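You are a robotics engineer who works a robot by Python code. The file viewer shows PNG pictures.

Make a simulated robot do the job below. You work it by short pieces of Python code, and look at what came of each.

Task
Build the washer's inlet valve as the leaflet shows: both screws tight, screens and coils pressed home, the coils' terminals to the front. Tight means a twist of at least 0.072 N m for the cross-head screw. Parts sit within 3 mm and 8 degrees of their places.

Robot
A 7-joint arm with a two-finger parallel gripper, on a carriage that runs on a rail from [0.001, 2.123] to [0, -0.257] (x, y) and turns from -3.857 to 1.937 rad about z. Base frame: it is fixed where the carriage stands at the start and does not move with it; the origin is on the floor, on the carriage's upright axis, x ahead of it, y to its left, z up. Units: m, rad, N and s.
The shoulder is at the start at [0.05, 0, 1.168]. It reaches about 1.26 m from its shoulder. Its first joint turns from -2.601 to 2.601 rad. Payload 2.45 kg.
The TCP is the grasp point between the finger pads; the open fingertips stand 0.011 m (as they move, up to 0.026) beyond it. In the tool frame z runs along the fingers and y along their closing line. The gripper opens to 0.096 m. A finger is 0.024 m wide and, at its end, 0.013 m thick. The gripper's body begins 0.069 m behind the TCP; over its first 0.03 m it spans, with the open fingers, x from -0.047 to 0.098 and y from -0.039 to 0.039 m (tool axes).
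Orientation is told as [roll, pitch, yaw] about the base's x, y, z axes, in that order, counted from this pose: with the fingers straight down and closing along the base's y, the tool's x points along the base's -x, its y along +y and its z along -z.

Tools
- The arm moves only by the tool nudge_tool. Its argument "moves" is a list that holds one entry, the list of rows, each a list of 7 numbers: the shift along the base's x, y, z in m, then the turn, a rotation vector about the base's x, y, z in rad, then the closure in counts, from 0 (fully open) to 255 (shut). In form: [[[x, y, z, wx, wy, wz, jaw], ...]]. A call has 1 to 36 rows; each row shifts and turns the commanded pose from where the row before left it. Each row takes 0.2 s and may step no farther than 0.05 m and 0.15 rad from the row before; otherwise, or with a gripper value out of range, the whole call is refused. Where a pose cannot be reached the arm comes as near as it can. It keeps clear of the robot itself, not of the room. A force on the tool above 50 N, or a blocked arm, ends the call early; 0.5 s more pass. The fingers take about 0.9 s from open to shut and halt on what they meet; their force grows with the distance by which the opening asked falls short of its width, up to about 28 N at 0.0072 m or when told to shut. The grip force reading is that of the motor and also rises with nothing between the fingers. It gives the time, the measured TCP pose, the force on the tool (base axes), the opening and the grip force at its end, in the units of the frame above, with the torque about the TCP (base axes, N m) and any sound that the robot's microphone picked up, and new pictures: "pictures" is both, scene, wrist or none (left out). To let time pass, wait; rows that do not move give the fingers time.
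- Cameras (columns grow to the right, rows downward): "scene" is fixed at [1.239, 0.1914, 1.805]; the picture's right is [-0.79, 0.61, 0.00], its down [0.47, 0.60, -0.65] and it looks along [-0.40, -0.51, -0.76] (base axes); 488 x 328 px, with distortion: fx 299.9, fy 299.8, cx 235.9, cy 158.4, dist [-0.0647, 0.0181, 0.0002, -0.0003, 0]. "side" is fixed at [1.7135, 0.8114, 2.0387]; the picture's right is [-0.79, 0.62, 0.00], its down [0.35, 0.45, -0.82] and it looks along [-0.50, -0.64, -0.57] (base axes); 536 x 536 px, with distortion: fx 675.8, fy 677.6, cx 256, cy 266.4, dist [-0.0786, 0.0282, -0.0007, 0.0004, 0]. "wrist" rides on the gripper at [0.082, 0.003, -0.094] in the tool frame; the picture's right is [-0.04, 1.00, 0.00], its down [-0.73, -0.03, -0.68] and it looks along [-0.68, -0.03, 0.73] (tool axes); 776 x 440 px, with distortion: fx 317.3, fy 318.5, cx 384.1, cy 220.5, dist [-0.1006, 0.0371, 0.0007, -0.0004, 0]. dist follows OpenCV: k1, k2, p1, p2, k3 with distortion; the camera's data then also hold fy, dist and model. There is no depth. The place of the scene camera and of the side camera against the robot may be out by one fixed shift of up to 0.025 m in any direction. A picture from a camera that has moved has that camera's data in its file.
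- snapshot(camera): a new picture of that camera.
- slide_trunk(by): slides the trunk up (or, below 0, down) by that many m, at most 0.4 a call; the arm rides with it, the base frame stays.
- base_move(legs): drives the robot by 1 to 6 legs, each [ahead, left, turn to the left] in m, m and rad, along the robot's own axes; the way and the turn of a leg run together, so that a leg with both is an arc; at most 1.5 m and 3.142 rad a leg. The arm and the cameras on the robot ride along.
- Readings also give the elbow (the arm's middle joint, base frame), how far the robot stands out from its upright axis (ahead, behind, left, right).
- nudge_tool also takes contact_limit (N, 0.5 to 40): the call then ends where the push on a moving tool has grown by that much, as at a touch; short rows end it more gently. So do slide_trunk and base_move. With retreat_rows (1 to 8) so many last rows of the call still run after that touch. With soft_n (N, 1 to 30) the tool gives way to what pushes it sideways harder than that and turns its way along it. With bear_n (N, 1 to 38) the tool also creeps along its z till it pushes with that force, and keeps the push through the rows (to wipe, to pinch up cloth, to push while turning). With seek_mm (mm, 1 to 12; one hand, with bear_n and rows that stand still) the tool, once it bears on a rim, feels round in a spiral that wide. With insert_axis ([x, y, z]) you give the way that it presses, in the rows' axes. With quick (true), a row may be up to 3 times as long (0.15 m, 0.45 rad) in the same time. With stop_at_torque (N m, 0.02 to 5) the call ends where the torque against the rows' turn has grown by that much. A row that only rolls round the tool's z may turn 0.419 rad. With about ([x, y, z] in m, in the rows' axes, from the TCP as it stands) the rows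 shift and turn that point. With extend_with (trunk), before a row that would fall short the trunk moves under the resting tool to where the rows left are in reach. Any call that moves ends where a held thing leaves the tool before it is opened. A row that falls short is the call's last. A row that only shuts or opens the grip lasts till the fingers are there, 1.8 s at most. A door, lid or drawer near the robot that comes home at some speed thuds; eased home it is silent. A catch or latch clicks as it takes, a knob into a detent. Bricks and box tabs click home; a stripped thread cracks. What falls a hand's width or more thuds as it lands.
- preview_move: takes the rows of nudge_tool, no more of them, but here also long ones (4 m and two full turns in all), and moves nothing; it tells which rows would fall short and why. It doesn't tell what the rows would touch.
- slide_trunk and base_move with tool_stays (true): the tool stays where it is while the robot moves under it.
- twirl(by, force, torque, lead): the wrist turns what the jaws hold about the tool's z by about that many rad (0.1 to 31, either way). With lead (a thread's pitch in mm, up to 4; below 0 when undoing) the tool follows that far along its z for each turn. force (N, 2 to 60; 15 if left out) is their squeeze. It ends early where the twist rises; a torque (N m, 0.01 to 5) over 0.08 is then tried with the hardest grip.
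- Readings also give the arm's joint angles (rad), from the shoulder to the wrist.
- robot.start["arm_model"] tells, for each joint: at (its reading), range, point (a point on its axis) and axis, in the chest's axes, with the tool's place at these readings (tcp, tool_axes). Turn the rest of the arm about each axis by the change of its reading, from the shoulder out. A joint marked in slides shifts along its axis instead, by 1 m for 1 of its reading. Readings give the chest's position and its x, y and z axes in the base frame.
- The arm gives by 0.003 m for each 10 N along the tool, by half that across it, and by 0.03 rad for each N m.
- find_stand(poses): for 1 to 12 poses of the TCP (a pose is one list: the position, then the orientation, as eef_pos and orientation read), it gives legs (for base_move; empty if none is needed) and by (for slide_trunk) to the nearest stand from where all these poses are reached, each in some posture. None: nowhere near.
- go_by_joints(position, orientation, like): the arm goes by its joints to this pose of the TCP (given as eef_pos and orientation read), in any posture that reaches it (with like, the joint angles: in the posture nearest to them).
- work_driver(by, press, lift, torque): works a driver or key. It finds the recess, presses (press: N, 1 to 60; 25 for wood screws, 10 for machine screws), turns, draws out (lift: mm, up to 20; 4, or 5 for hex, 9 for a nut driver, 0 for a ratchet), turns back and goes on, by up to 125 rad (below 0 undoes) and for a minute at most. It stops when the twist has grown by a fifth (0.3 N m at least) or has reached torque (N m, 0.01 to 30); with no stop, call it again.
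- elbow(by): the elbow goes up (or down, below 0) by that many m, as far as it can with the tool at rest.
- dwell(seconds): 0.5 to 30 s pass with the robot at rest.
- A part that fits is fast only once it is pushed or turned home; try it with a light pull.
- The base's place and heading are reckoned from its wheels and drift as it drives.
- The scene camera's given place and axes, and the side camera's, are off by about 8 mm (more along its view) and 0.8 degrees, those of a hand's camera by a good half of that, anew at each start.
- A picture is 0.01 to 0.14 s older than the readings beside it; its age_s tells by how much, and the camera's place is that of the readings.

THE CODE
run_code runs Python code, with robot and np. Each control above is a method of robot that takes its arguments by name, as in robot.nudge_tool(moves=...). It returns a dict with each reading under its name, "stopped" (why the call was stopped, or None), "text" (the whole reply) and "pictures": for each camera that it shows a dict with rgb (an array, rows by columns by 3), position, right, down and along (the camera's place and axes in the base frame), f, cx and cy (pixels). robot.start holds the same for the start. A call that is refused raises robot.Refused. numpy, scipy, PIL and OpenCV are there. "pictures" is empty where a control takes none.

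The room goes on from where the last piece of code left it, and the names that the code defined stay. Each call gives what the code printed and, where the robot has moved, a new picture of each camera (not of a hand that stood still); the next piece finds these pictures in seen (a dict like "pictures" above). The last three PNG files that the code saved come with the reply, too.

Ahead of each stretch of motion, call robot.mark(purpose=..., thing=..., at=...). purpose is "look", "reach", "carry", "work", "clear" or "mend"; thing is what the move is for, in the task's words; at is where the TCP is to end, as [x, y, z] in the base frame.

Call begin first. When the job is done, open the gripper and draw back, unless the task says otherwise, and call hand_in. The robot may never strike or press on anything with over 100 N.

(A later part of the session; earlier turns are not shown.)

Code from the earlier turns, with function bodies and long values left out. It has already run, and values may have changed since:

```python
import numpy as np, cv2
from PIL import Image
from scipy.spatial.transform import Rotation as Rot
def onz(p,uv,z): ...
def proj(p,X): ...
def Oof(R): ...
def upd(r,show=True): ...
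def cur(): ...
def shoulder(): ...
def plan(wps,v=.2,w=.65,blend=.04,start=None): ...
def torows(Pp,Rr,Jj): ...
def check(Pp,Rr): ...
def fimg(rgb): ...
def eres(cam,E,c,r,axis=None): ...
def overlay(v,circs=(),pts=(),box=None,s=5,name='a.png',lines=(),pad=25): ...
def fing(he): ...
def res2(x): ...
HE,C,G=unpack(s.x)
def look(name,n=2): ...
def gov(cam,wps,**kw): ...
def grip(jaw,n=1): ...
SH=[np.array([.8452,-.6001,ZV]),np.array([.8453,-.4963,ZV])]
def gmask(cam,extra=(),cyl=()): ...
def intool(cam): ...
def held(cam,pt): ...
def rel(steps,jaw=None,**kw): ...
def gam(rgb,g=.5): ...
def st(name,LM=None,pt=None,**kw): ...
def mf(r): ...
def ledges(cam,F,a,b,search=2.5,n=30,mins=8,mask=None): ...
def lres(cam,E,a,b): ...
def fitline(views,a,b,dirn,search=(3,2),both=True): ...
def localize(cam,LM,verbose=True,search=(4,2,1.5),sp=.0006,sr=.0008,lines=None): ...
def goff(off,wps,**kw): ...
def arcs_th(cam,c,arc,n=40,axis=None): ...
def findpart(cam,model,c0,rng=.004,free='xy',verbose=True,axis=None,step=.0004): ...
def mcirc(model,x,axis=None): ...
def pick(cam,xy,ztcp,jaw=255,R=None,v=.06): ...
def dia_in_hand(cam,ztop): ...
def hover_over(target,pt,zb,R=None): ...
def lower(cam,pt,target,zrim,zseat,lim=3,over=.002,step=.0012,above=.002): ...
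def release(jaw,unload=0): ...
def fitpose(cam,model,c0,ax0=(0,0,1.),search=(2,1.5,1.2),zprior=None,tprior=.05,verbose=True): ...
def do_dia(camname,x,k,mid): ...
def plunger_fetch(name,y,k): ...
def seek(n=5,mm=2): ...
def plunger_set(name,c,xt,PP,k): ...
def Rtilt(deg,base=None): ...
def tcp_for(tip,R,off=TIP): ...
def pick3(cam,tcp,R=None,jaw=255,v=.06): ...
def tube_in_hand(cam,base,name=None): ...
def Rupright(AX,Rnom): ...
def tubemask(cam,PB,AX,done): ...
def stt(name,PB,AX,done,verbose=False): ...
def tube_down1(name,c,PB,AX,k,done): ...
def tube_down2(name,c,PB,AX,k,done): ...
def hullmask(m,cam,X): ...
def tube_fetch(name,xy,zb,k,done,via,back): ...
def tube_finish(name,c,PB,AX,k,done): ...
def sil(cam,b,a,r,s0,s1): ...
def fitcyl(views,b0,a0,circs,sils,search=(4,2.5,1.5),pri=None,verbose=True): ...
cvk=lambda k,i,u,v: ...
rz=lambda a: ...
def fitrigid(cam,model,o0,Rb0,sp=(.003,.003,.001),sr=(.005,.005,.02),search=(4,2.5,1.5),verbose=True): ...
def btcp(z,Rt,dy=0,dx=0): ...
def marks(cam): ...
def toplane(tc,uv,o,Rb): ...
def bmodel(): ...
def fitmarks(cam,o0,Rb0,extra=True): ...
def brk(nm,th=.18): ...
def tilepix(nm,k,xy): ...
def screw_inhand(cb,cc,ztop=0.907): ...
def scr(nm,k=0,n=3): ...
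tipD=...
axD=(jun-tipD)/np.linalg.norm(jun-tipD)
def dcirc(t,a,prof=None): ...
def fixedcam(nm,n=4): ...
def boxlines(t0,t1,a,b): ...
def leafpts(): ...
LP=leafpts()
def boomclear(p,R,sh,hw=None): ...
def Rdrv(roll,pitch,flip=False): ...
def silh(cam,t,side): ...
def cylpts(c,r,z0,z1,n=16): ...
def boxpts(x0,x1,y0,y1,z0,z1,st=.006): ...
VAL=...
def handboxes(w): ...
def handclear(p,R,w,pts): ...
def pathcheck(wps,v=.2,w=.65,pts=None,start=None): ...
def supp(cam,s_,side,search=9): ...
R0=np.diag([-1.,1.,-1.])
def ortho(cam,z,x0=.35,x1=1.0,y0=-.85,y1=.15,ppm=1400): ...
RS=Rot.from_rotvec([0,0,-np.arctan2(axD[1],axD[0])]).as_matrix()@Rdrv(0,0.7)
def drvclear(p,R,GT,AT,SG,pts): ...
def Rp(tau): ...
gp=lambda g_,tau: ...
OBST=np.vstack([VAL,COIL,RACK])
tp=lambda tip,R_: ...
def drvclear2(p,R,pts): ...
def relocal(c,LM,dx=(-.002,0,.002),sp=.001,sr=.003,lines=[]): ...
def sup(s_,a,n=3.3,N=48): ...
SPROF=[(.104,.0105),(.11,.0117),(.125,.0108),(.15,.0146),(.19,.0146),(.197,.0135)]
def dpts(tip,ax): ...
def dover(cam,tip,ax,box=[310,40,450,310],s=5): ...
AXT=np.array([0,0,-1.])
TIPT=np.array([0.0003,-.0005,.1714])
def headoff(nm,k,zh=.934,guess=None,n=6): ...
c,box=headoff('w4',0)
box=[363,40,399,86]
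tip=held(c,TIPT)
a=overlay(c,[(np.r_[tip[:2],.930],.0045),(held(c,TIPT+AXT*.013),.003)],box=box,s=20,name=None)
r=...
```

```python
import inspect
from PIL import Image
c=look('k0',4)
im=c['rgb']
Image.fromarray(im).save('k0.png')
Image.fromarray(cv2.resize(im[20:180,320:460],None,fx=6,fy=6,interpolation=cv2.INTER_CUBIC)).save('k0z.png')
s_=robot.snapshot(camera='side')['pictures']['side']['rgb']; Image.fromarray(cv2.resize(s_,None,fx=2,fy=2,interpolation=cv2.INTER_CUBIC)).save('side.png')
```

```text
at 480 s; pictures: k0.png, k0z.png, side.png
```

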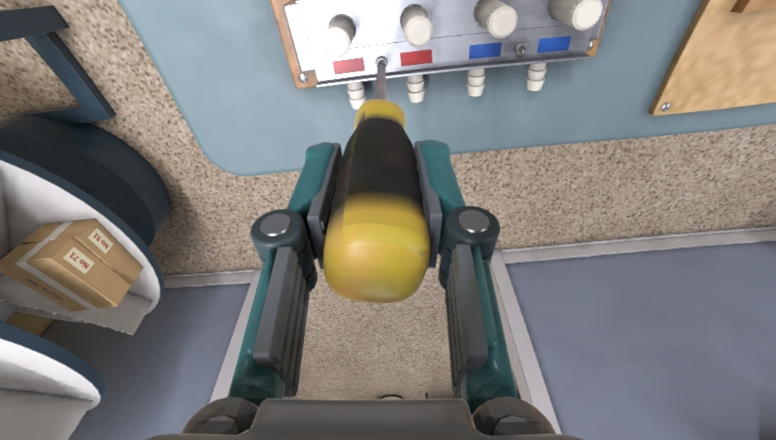

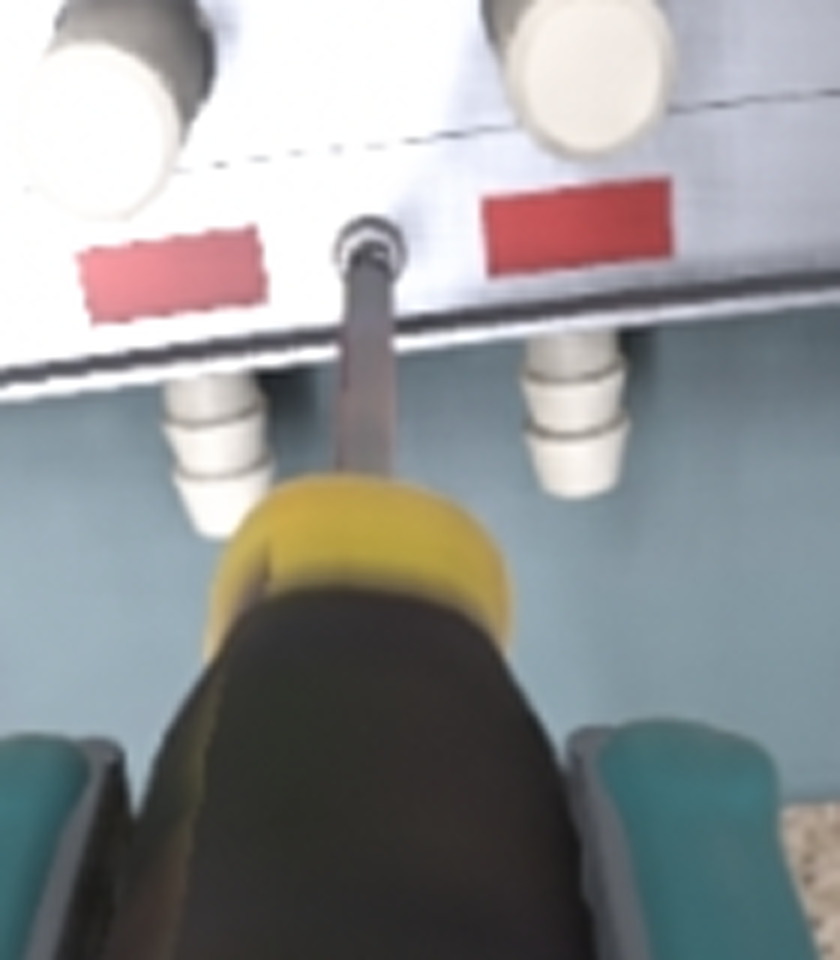

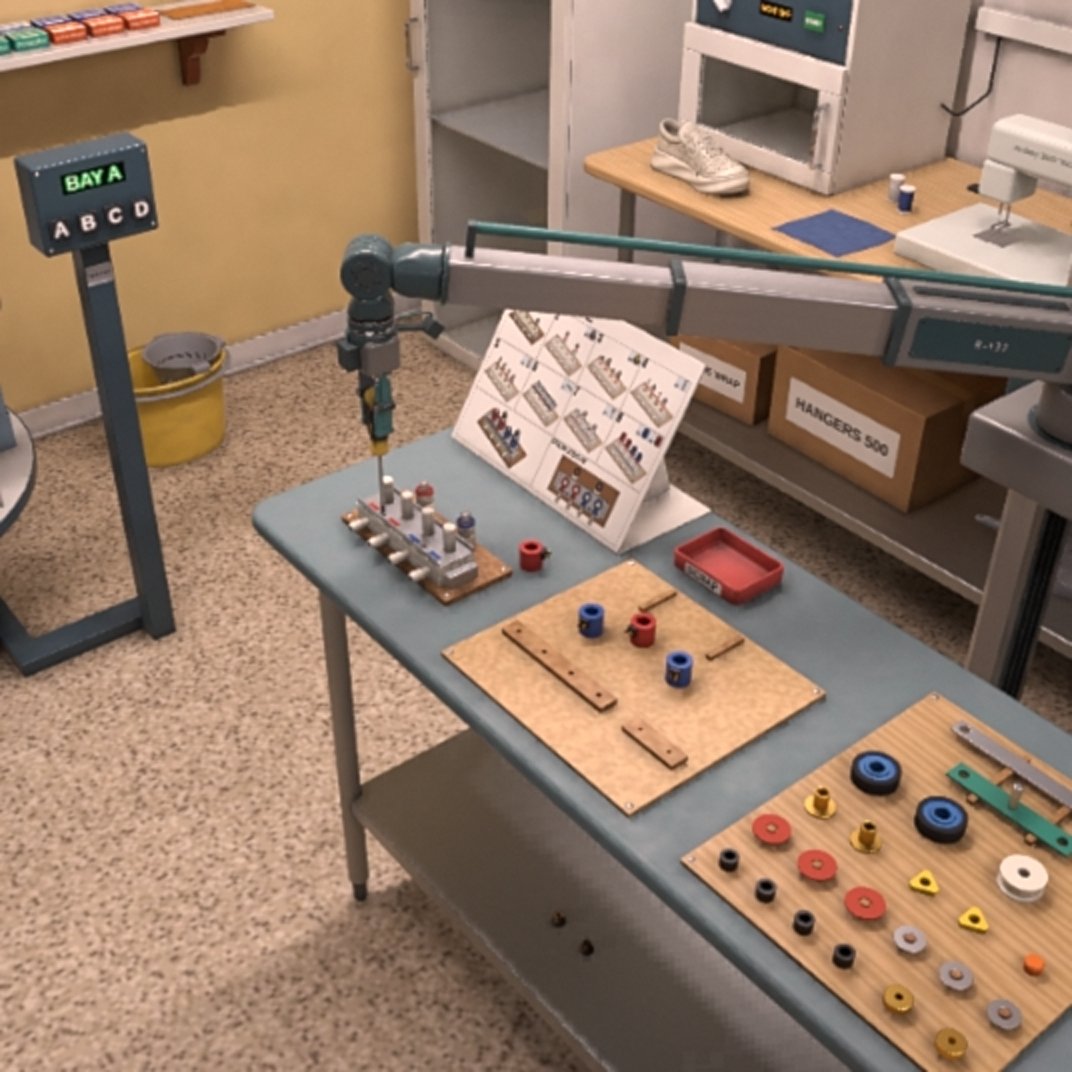

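```python
p,R=cur()
robot.mark(purpose='work',thing='far cross-head screw (final snug)',at=[float(x) for x in p])
ax=R[:,2]   # tool z (down): clockwise = + about tool z
rows=[[0,0,0,0,0,0,255]]*3+[[0,0,0,*map(float,ax*0.02),255]]*25
r=upd(robot.nudge_tool(moves=[rows],bear_n=10,stop_at_torque=0.1))
print(r['text'])
```

```text
t 483.2 p [0.8438, -0.6008, 1.098] o [0.005, -0.01, -0.285] F [0.0, 0.2, 2.3] T [0.06, 0.08, 0.03] open 0.0293 28.2 stop stopped in row 14: the torque grew by the amount asked; the commanded pose is now the measured one chest [-0.0014, 0.0163, 1.2057]
  >> ["joints allow a turn about the tool's z of: [3.316, -2.618]", 'stopped in row 14: the torque grew by the amount asked; the commanded pose is now the measured one']
time_s: 483.2
eef_pos: [0.8438, -0.6008, 1.098]
orientation: [0.005, -0.01, -0.285]
force: [0.0, 0.2, 2.3]
wrist_torque: [0.06, 0.08, 0.03]
opening: 0.0293
finger_force: 28.2
joint angles: [0.661, 1.679, 0.276, 0.276, 0.009, -1.674, -0.375]
elbow: [0.7637, -0.5399, 1.305]
joints allow a turn about the tool's z of: [3.316, -2.618]
trunk travel left (down, up): [-0.71, 0.0]
robot x, y, heading: [0.0002, 0.0168, -0.0]
stands out: [0.896, 0.219, 2.317, 0.669]
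chest position: [-0.0014, 0.0163, 1.2057]
chest axes: [[1.0, 0.0001, 0.0002], [-0.0001, 1.0, -0.0002], [-0.0002, 0.0002, 1.0]]
stopped in row 14: the torque grew by the amount asked; the commanded pose is now the measured one
at 483 s; pictures: scene, wrist, side
```

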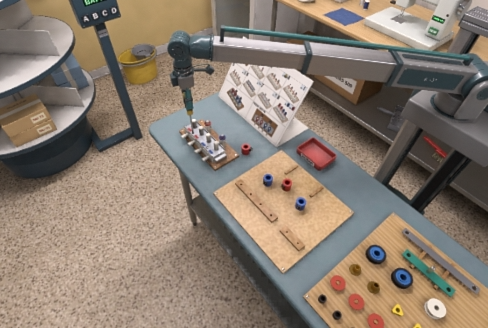

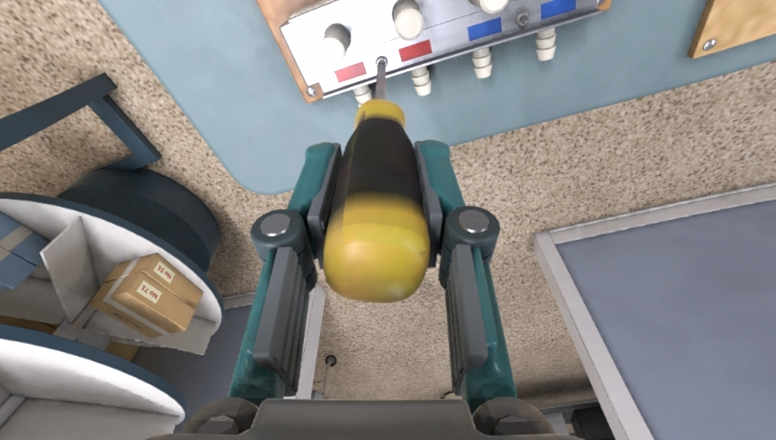

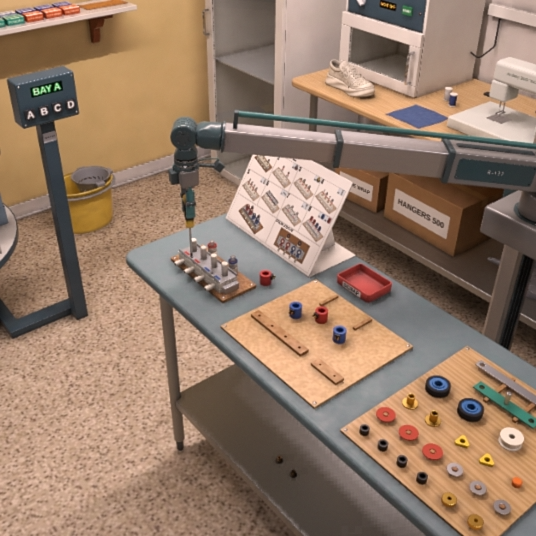

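```python
p,R=cur(); ax=R[:,2]
rows=[[*map(float,ax*0.0017),0,0,0,255]]*2+[[0,0,0,*map(float,ax*0.01),255]]*3
r=upd(robot.nudge_tool(moves=[rows]))
for i in range(3): r=upd(robot.nudge_tool(moves=[[[0,0,0,0,0,0,255]]]))
```

```text
t 484.5 p [0.8438, -0.6008, 1.098] o [0.006, -0.007, -0.303] F [0.5, 0.3, 7.5] T [0.06, 0.1, 0.2] open 0.0293 28.1 stop None chest [-0.0004, 0.0162, 1.2043]
  >> ["joints allow a turn about the tool's z of: [3.316, -2.618]"]
t 484.8 p [0.8439, -0.6008, 1.098] o [0.006, -0.007, -0.305] F [-0.5, 0.9, 7.4] T [0.09, 0.12, 0.16] open 0.0293 27.8 stop None chest [-0.0004, 0.0162, 1.2043]
  >> ['mean force: [-0.28, 0.27, 7.99]', "joints allow a turn about the tool's z of: [3.316, -2.618]"]
t 485.1 p [0.8439, -0.6009, 1.098] o [0.005, -0.01, -0.306] F [-0.7, 0.5, 8.0] T [0.05, 0.11, 0.16] open 0.0293 27.8 stop None chest [-0.0004, 0.0162, 1.2043]
  >> ['mean force: [-0.63, 1.01, 7.44]', "joints allow a turn about the tool's z of: [3.316, -2.618]"]
t 485.4 p [0.8439, -0.6009, 1.098] o [0.005, -0.01, -0.306] F [-0.5, 0.9, 6.8] T [0.07, 0.04, 0.15] open 0.0293 27.9 stop None chest [-0.0004, 0.0162, 1.2043]
  >> ['mean force: [-0.7, 0.19, 7.81]', "joints allow a turn about the tool's z of: [3.316, -2.618]"]
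at 485 s; pictures: scene, wrist, side
```

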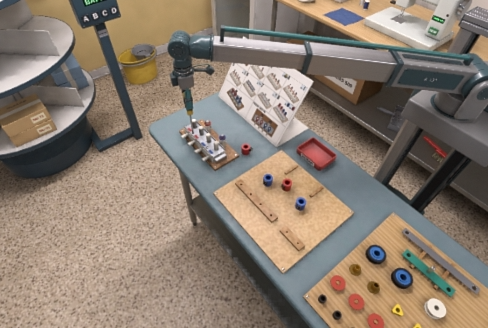

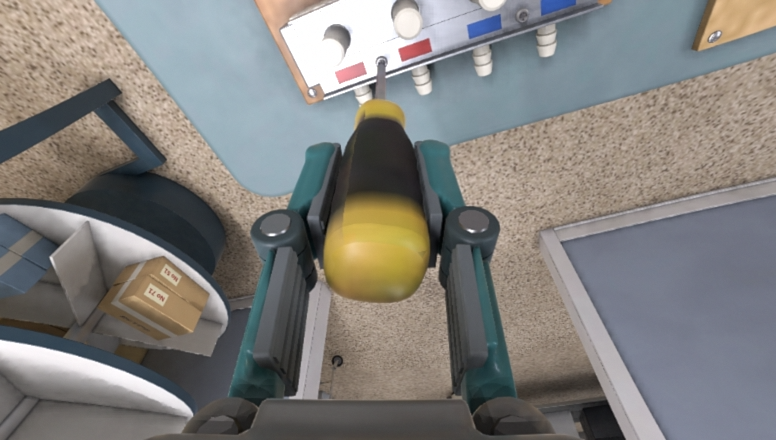

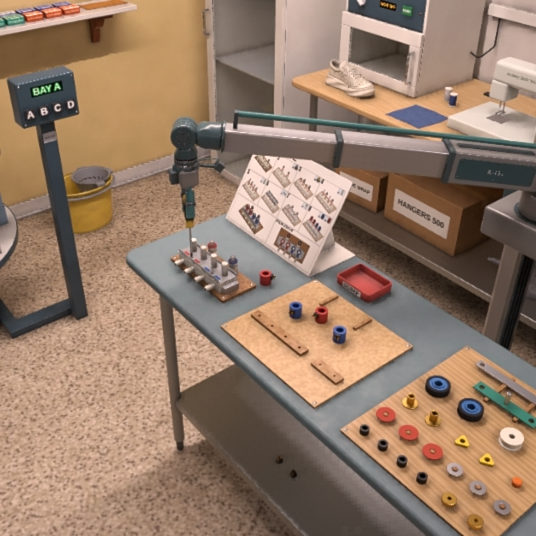

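```python
p,R=cur(); ax=R[:,2]
tgt=tp([SH[1][0],SH[1][1],0.941],R0)
robot.mark(purpose='reach',thing='near cross-head screw',at=[float(x) for x in tgt])
rows=[[0,0,0.002,*map(float,-ax*0.035),255],[0,0,0.005,0,0,0,255]]
# continue: up and half of the way along y while turning back to R0
st=(p+[0,0,0.0035],Rot.from_rotvec(-ax*0.035).as_matrix()@R)
Pp,Rr,Jj=plan([(p+[0,0,0.016],st[1],None,.06),([tgt[0],tgt[1]-0.052,tgt[2]+0.004],R0,None,.12)],start=st)
rows+=torows(Pp,Rr,Jj); print(len(rows),check(Pp,Rr))
r=upd(robot.nudge_tool(moves=[rows]))
r=upd(robot.base_move(legs=[[0,0.052,0]])); print(r['robot x, y, heading'])
CH=np.array([-0.0002,0.0697,1.2046])
print(shoulder())
c=look('k1',6); p,R=cur(); tip=p+R@TIPT; print('tip',tip)
uv0=proj(c,np.r_[SH[1][:2],.934][None])[0]; box=[int(uv0[0])-22,int(uv0[1])-18,int(uv0[0])+22,int(uv0[1])+32]
overlay(c,[(np.r_[SH[1][:2],.934],.004)],pts=np.array([tip,[tip[0],tip[1],.934]]),box=box,s=18,name='a.png');
```

```text
7 (0.0809, 1.011, 0.984)
t 487.3 p [0.8482, -0.5473, 1.1157] o [-0.002, -0.002, -0.007] F [0.7, 1.0, -1.7] T [0.04, 0.0, -0.01] open 0.0293 28.4 stop None chest [-0.0005, 0.0153, 1.2053]
  >> ["joints allow a turn about the tool's z of: [3.491, -2.269]"]
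t 488.6 p [0.8481, -0.4951, 1.1155] o [-0.002, -0.002, -0.008] F [-0.5, 0.3, -0.9] T [0.01, 0.03, 0.0] open 0.0293 27.6 stop None chest [-0.0004, 0.0679, 1.2061]
[0.0031, 0.0671, 0.004]
[0.0496   0.0679   1.206095]
tip [ 0.84813605 -0.49594311  0.94410109]
a.png box [357, 35, 401, 85] s 18
at 489 s; pictures: scene, wrist, side, a.png
```

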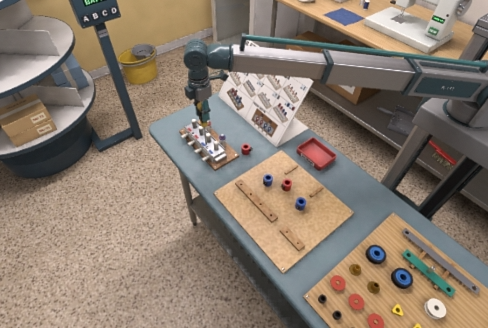

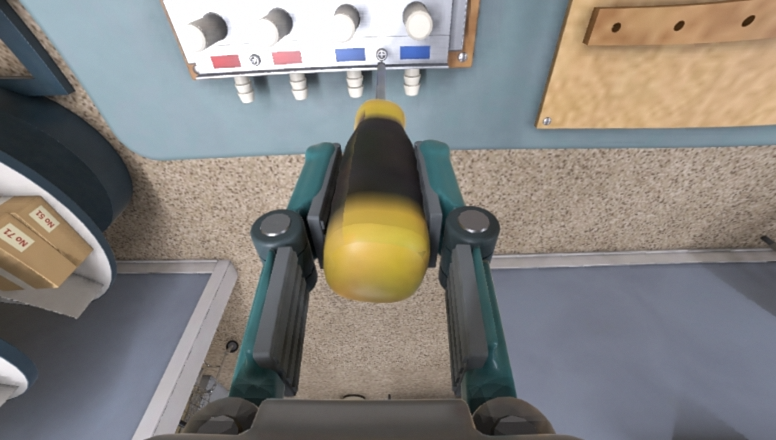

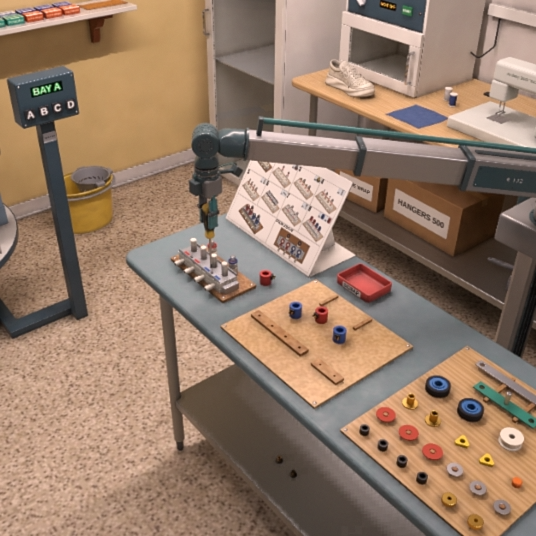

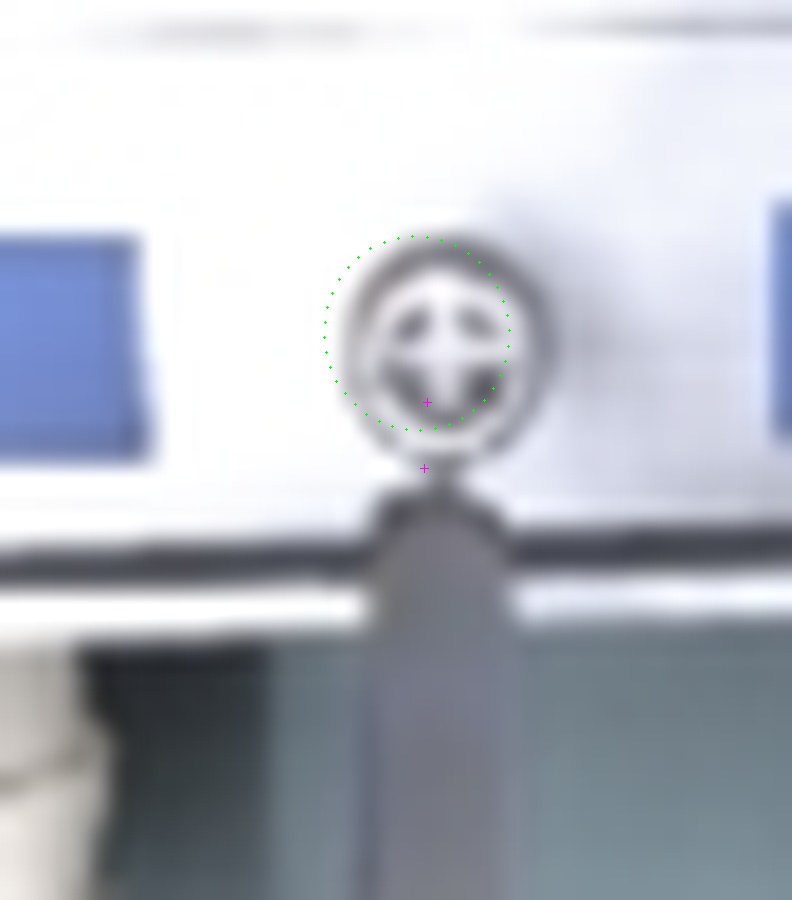

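```python
h=onz(c,np.array([443,362])/18+box[:2]-.5+.5/18,.934); print('head',h,'tip',tip)
d=np.array([h[0]-tip[0],h[1]-tip[1]-0.0006,-0.004]); print(d)
r=rel([(d,3)])
c=look('k2',6); p,R=cur(); tip=p+R@TIPT; print('tip',tip)
overlay(c,[(h,.004)],pts=np.array([tip,[tip[0],tip[1],.934]]),box=box,s=18,name='a.png');
```

```text
head [ 0.84650202 -0.49519569  0.934     ] tip [ 0.84813605 -0.49594311  0.94410109]
[-0.00163404  0.00014743 -0.004     ]
t 489.5 p [0.8474, -0.4959, 1.1129] o [-0.002, -0.002, -0.008] F [-0.4, 0.4, -1.3] T [-0.01, 0.0, 0.01] open 0.0293 27.5 stop None chest [-0.0005, 0.0684, 1.2061]
  >> ["joints allow a turn about the tool's z of: [3.491, -2.269]"]
tip [ 0.84743605 -0.49674311  0.94150109]
a.png box [357, 35, 401, 85] s 18
at 489 s; pictures: scene, wrist, side, a.png
```

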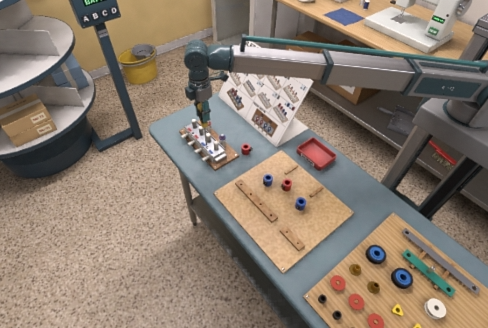

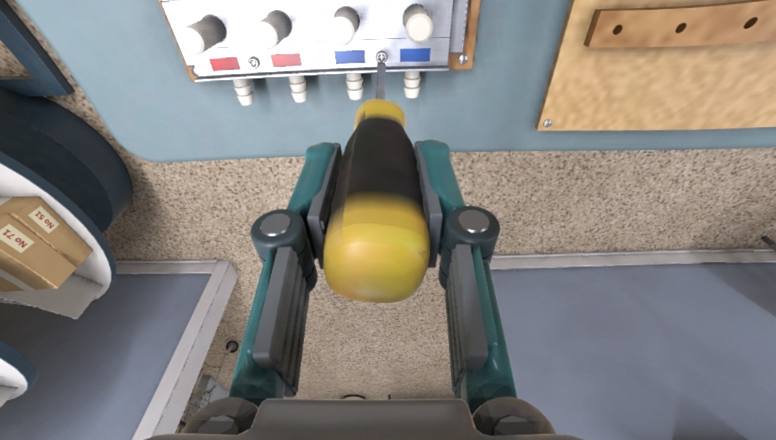

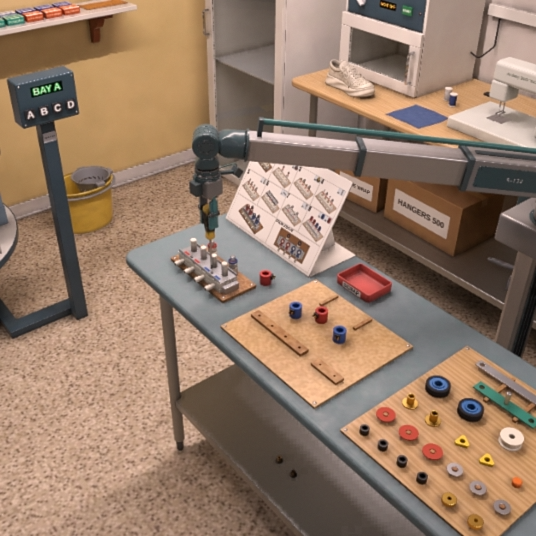

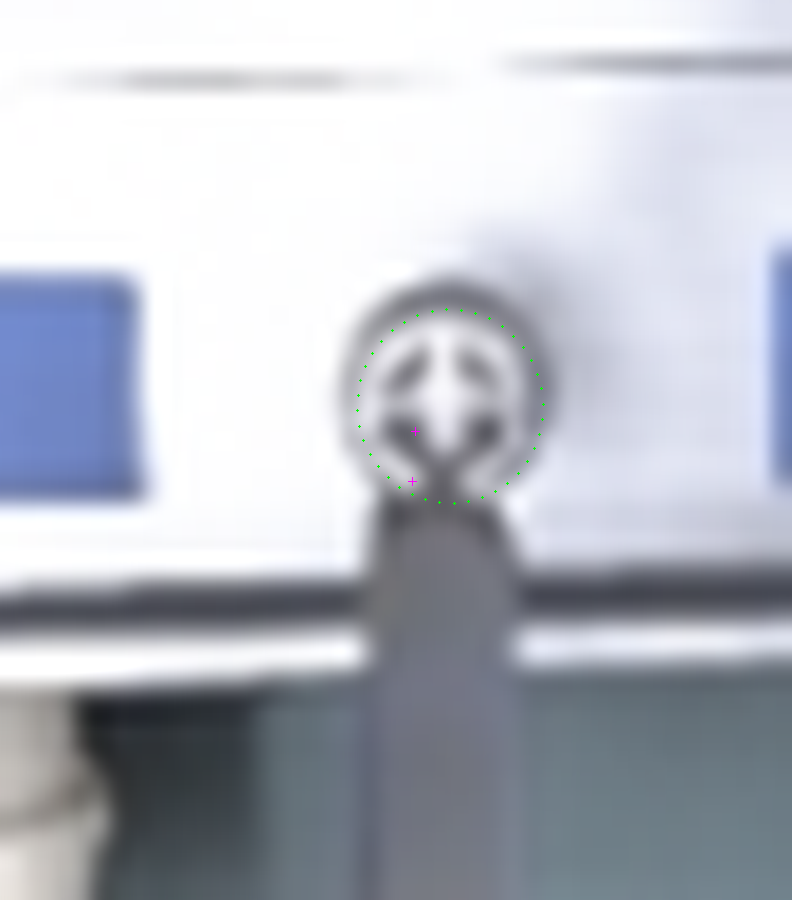

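```python
p,R=cur()
robot.mark(purpose='work',thing='near cross-head screw',at=[float(p[0]),float(p[1]),1.098])
r=upd(robot.work_driver(by=60,press=10,lift=4,torque=0.11)); print(r['text'])
```

```text
t 551.2 p [0.8444, -0.4956, 1.1043] o [0.002, -0.008, -2.786] F [0.0, -1.2, -1.3] T [-0.01, -0.01, -0.05] open 0.0293 28.0 stop None chest [-0.0005, 0.0684, 1.2061]
  >> ['turned: 7.4']
time_s: 551.2
eef_pos: [0.8444, -0.4956, 1.1043]
orientation: [0.002, -0.008, -2.786]
force: [0.0, -1.2, -1.3]
wrist_torque: [-0.01, -0.01, -0.05]
opening: 0.0293
finger_force: 28.0
joint angles: [0.614, 1.689, 0.262, 0.262, -0.009, -1.693, 2.169]
elbow: [0.7664, -0.4339, 1.3142]
trunk travel left (down, up): [-0.71, 0.0]
robot x, y, heading: [0.0031, 0.0674, 0.004]
stands out: [0.952, 0.218, 2.265, 0.615]
chest position: [-0.0005, 0.0684, 1.2061]
chest axes: [[1.0, 0.0, 0.0], [0.0, 1.0, 0.0], [0.0, 0.0, 1.0]]
turned: 7.4
at 551 s; pictures: scene, wrist, side
```

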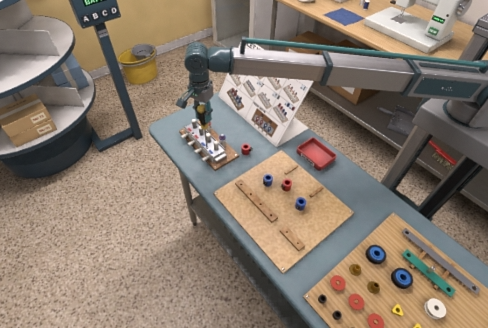

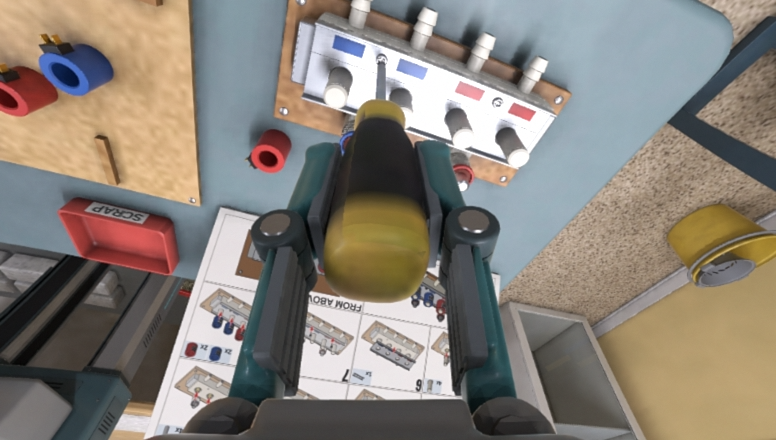

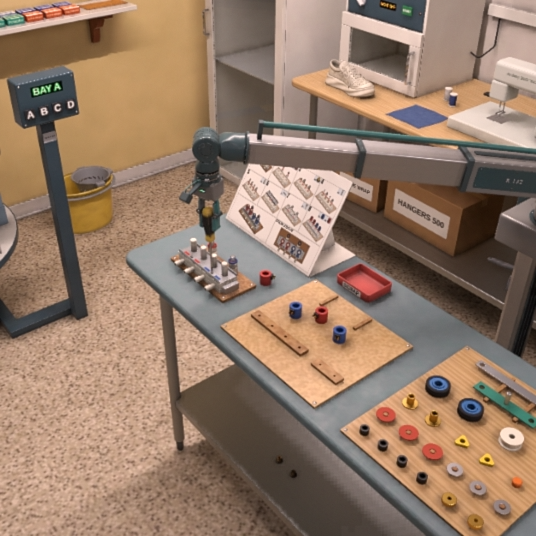

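```python
c=look('k3',6); p,R=cur(); tip=p+R@TIPT; print('tip',tip)
overlay(c,[(np.r_[SH[1][:2],.933],.004)],pts=np.array([tip]),box=box,s=18,name='a.png');
```

```text
tip [ 0.84334109 -0.49582557  0.93290243]
a.png box [357, 35, 401, 85] s 18
at 551 s; pictures: a.png
```

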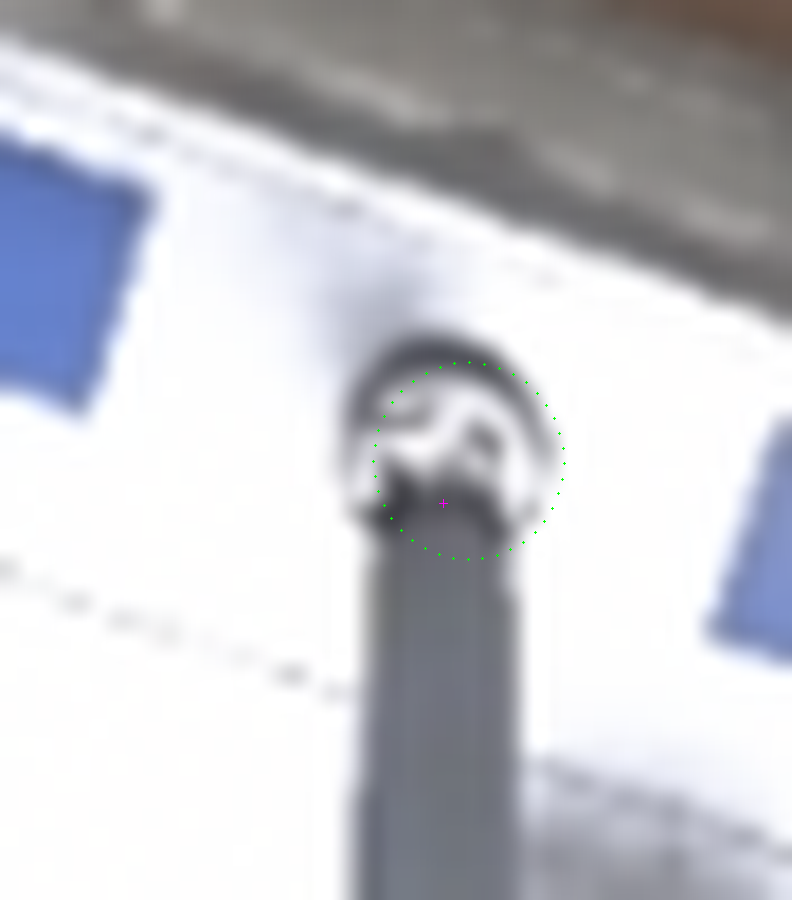

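```python
r=upd(robot.work_driver(by=60,press=10,lift=4,torque=0.11)); print(r['text'])
```

```text
t 597.6 p [0.8447, -0.4956, 1.0977] o [0.003, -0.009, -1.736] F [-0.4, 0.5, 1.9] T [0.05, 0.03, 0.0] open 0.0293 27.8 stop the twist has grown chest [0.0, 0.0688, 1.205]
  >> ['turned: 14.731', 'stopped: the twist has grown']
time_s: 597.6
eef_pos: [0.8447, -0.4956, 1.0977]
orientation: [0.003, -0.009, -1.736]
force: [-0.4, 0.5, 1.9]
wrist_torque: [0.05, 0.03, 0.0]
opening: 0.0293
finger_force: 27.8
joint angles: [0.616, 1.682, 0.26, 0.26, -0.005, -1.677, 1.122]
elbow: [0.765, -0.4351, 1.3013]
trunk travel left (down, up): [-0.71, 0.0]
robot x, y, heading: [0.0031, 0.0674, 0.004]
stands out: [0.897, 0.218, 2.265, 0.614]
chest position: [0.0, 0.0688, 1.205]
chest axes: [[1.0, 0.0, 0.0003], [0.0, 1.0, -0.0002], [-0.0003, 0.0002, 1.0]]
turned: 14.731
stopped: the twist has grown
at 598 s; pictures: scene, wrist, side
```

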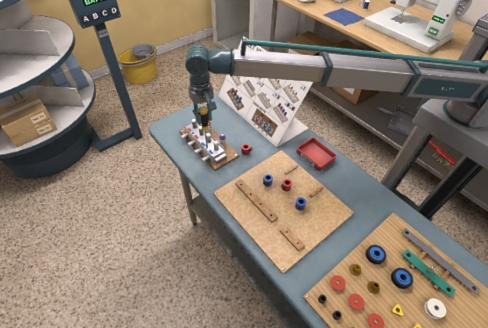

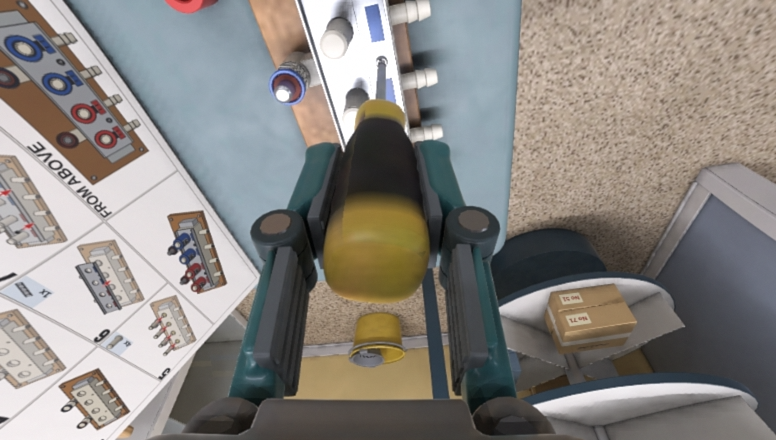

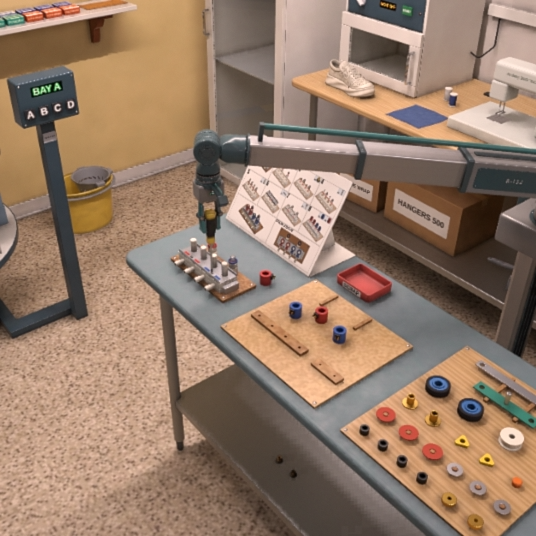

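```python
c=look('k4',4)
p,R=cur(); ax=R[:,2]
rows=[[*map(float,ax*0.0017),0,0,0,255]]*2+[[0,0,0,*map(float,ax*0.018),255]]*25
r=upd(robot.nudge_tool(moves=[rows],stop_at_torque=0.13))
```

```text
t 600.5 p [0.8462, -0.4965, 1.0981] o [-0.002, -0.005, -1.884] F [-0.4, -0.4, 2.3] T [0.06, 0.09, 0.03] open 0.0293 27.8 stop stopped in row 13: the torque grew by the amount asked; the commanded pose is now the measured one chest [0.0001, 0.0687, 1.205]
  >> ["joints allow a turn about the tool's z of: [1.745, -4.189]", 'stopped in row 13: the torque grew by the amount asked; the commanded pose is now the measured one']
at 601 s; pictures: scene, wrist, side
```

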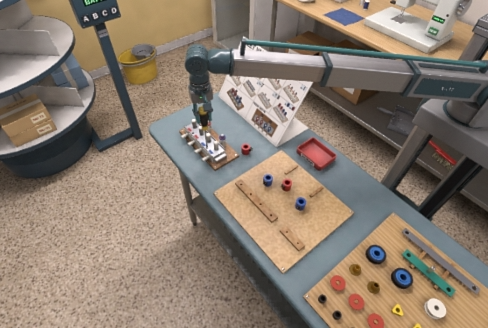

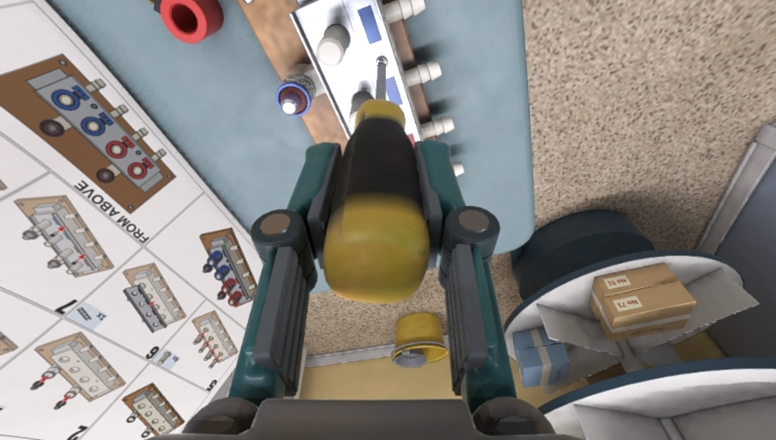

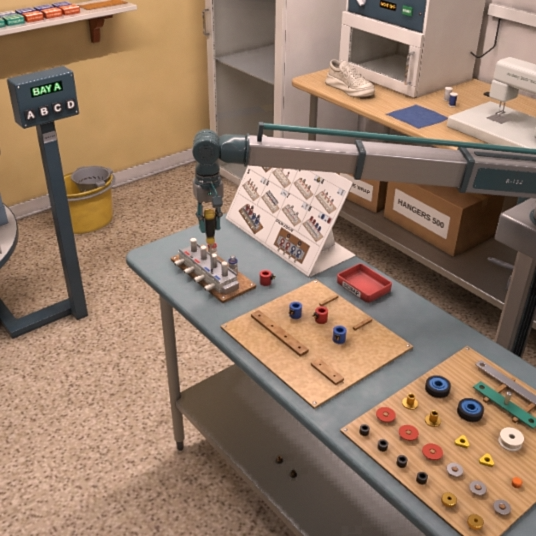

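```python
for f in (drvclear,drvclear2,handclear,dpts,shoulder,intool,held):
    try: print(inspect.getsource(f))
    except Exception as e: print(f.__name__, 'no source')
print(LP.min(0),LP.max(0),VAL.shape,VAL.min(0),VAL.max(0)); print(type(OBST),np.shape(OBST)); print(RS, Oof(RS))
print(list(C.keys()))
```

```text
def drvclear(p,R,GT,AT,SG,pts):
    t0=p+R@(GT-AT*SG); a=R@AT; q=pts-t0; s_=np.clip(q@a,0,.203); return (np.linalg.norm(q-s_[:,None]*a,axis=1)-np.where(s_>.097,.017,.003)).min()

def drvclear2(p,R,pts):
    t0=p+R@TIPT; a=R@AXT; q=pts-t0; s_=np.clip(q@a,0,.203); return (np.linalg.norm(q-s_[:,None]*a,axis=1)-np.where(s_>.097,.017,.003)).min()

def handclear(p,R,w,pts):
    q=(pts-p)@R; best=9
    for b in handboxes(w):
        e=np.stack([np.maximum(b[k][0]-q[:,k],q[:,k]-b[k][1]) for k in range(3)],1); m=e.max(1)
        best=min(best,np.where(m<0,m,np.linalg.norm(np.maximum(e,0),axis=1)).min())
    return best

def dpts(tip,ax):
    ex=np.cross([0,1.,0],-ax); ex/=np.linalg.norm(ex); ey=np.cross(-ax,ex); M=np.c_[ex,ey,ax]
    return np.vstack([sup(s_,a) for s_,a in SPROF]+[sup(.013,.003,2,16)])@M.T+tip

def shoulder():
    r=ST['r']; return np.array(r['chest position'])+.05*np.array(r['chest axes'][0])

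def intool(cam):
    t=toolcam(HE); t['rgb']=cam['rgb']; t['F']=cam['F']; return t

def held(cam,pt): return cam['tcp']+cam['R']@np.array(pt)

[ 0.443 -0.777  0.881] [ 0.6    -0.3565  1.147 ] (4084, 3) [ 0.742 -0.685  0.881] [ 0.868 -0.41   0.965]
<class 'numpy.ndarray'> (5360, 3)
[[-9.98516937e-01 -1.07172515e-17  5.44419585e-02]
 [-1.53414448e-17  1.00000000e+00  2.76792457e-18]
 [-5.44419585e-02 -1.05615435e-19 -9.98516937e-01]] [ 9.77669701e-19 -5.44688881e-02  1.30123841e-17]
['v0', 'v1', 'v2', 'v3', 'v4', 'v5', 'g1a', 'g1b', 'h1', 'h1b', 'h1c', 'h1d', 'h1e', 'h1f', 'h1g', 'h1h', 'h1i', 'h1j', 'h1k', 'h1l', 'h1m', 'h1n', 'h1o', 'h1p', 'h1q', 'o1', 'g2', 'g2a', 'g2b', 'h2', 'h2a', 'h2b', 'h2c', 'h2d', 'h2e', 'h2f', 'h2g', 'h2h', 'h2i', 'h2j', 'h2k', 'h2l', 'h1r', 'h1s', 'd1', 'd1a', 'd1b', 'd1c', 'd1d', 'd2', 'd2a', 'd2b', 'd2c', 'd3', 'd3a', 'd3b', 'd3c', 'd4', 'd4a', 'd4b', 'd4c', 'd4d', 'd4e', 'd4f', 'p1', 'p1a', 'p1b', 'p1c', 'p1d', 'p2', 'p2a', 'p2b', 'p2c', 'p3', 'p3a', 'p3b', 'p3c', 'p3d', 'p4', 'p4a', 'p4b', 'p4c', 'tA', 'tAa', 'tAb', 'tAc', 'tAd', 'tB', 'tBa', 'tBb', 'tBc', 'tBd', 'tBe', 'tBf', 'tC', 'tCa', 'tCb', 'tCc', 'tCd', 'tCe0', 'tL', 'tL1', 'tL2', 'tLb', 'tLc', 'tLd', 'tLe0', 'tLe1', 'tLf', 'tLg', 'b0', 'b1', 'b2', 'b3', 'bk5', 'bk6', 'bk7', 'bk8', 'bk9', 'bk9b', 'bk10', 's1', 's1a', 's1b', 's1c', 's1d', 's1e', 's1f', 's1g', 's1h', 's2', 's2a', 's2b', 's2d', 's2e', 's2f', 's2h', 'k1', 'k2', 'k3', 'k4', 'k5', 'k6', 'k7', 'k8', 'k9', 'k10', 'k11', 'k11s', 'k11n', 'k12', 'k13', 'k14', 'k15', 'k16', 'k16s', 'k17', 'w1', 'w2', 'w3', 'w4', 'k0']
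at 601 s; pictures: none, as the robot has not moved
```

```python
print(SPROF)
sh=np.array([.05,.069,1.2055])
GT=np.array([0,0,.021]); AT=np.array([-1,0,0.]); SG=.150
for dx in (0,-.01):
  for dy in (.015,.02,.025,.03):
    for roll in (25,30,35,40):
      for pitch in (0.6,):
        R_=Rdrv(roll,pitch); G=tipD+axD*SG+[dx,dy,0.002]; p_=G-R_@GT
        print(dx,dy,roll,pitch,'boom',boomclear(p_,R_,sh),'hand',round(handclear(p_,R_,.02,VAL),4),'drv',round(drvclear(p_,R_,GT,AT,SG,VAL),4),p_.round(4))
```

```text
[(0.104, 0.0105), (0.11, 0.0117), (0.125, 0.0108), (0.15, 0.0146), (0.19, 0.0146), (0.197, 0.0135)]
0 0.015 25 0.6 boom (-0.0088, 1.0529) hand 0.013 drv 0.0411 [ 0.8155 -0.7399  0.9164]
0 0.015 30 0.6 boom (-0.0041, 1.0436) hand 0.0093 drv 0.0411 [ 0.8158 -0.7383  0.9156]
0 0.015 35 0.6 boom (-0.0002, 1.0354) hand 0.0048 drv 0.041 [ 0.816  -0.7368  0.9146]
0 0.015 40 0.6 boom (0.0046, 1.0284) hand -0.0039 drv 0.041 [ 0.8163 -0.7353  0.9135]
0 0.02 25 0.6 boom (-0.0075, 1.0495) hand 0.0091 drv 0.0362 [ 0.8155 -0.7349  0.9164]
0 0.02 30 0.6 boom (-0.0025, 1.0403) hand 0.0051 drv 0.0361 [ 0.8158 -0.7333  0.9156]
0 0.02 35 0.6 boom (0.0019, 1.0321) hand 0.0008 drv 0.0361 [ 0.816  -0.7318  0.9146]
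0 0.02 40 0.6 boom (0.0066, 1.0252) hand -0.0041 drv 0.0361 [ 0.8163 -0.7303  0.9135]
0 0.025 25 0.6 boom (-0.0058, 1.0462) hand 0.0047 drv 0.0312 [ 0.8155 -0.7299  0.9164]
0 0.025 30 0.6 boom (-0.0009, 1.037) hand 0.0011 drv 0.0312 [ 0.8158 -0.7283  0.9156]
0 0.025 35 0.6 boom (0.0037, 1.0289) hand -0.0033 drv 0.0312 [ 0.816  -0.7268  0.9146]
0 0.025 40 0.6 boom (0.0087, 1.0219) hand -0.0072 drv 0.0311 [ 0.8163 -0.7253  0.9135]
0 0.03 25 0.6 boom (-0.0042, 1.0428) hand 0.0007 drv 0.0263 [ 0.8155 -0.7249  0.9164]
0 0.03 30 0.6 boom (0.0006, 1.0336) hand -0.0031 drv 0.0263 [ 0.8158 -0.7233  0.9156]
0 0.03 35 0.6 boom (0.0058, 1.0256) hand -0.0065 drv 0.0262 [ 0.816  -0.7218  0.9146]
0 0.03 40 0.6 boom (0.0107, 1.0188) hand -0.011 drv 0.0262 [ 0.8163 -0.7203  0.9135]
-0.01 0.015 25 0.6 boom (-0.0114, 1.0457) hand 0.013 drv 0.0416 [ 0.8055 -0.7399  0.9164]
-0.01 0.015 30 0.6 boom (-0.0069, 1.0363) hand 0.0102 drv 0.0416 [ 0.8058 -0.7383  0.9156]
-0.01 0.015 35 0.6 boom (-0.0027, 1.028) hand 0.0053 drv 0.0416 [ 0.806  -0.7368  0.9146]
-0.01 0.015 40 0.6 boom (0.0007, 1.0209) hand -0.0026 drv 0.0415 [ 0.8063 -0.7353  0.9135]
-0.01 0.02 25 0.6 boom (-0.0099, 1.0423) hand 0.0098 drv 0.0359 [ 0.8055 -0.7349  0.9164]
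-0.01 0.02 30 0.6 boom (-0.0055, 1.0329) hand 0.0059 drv 0.0359 [ 0.8058 -0.7333  0.9156]
-0.01 0.02 35 0.6 boom (-0.0012, 1.0247) hand 0.0013 drv 0.0358 [ 0.806  -0.7318  0.9146]
-0.01 0.02 40 0.6 boom (0.0029, 1.0176) hand -0.0038 drv 0.0358 [ 0.8063 -0.7303  0.9135]
-0.01 0.025 25 0.6 boom (-0.0085, 1.0389) hand 0.0057 drv 0.031 [ 0.8055 -0.7299  0.9164]
-0.01 0.025 30 0.6 boom (-0.0041, 1.0296) hand 0.0017 drv 0.0309 [ 0.8058 -0.7283  0.9156]
-0.01 0.025 35 0.6 boom (0.0003, 1.0214) hand -0.0028 drv 0.0309 [ 0.806  -0.7268  0.9146]
-0.01 0.025 40 0.6 boom (0.0048, 1.0144) hand -0.0075 drv 0.0309 [ 0.8063 -0.7253  0.9135]
-0.01 0.03 25 0.6 boom (-0.0072, 1.0355) hand 0.0012 drv 0.026 [ 0.8055 -0.7249  0.9164]
-0.01 0.03 30 0.6 boom (-0.0026, 1.0262) hand -0.0026 drv 0.026 [ 0.8058 -0.7233  0.9156]
-0.01 0.03 35 0.6 boom (0.0019, 1.0181) hand -0.0068 drv 0.026 [ 0.806  -0.7218  0.9146]
-0.01 0.03 40 0.6 boom (0.0069, 1.0112) hand -0.0105 drv 0.0259 [ 0.8063 -0.7203  0.9135]
at 601 s; pictures: none, as the robot has not moved
```

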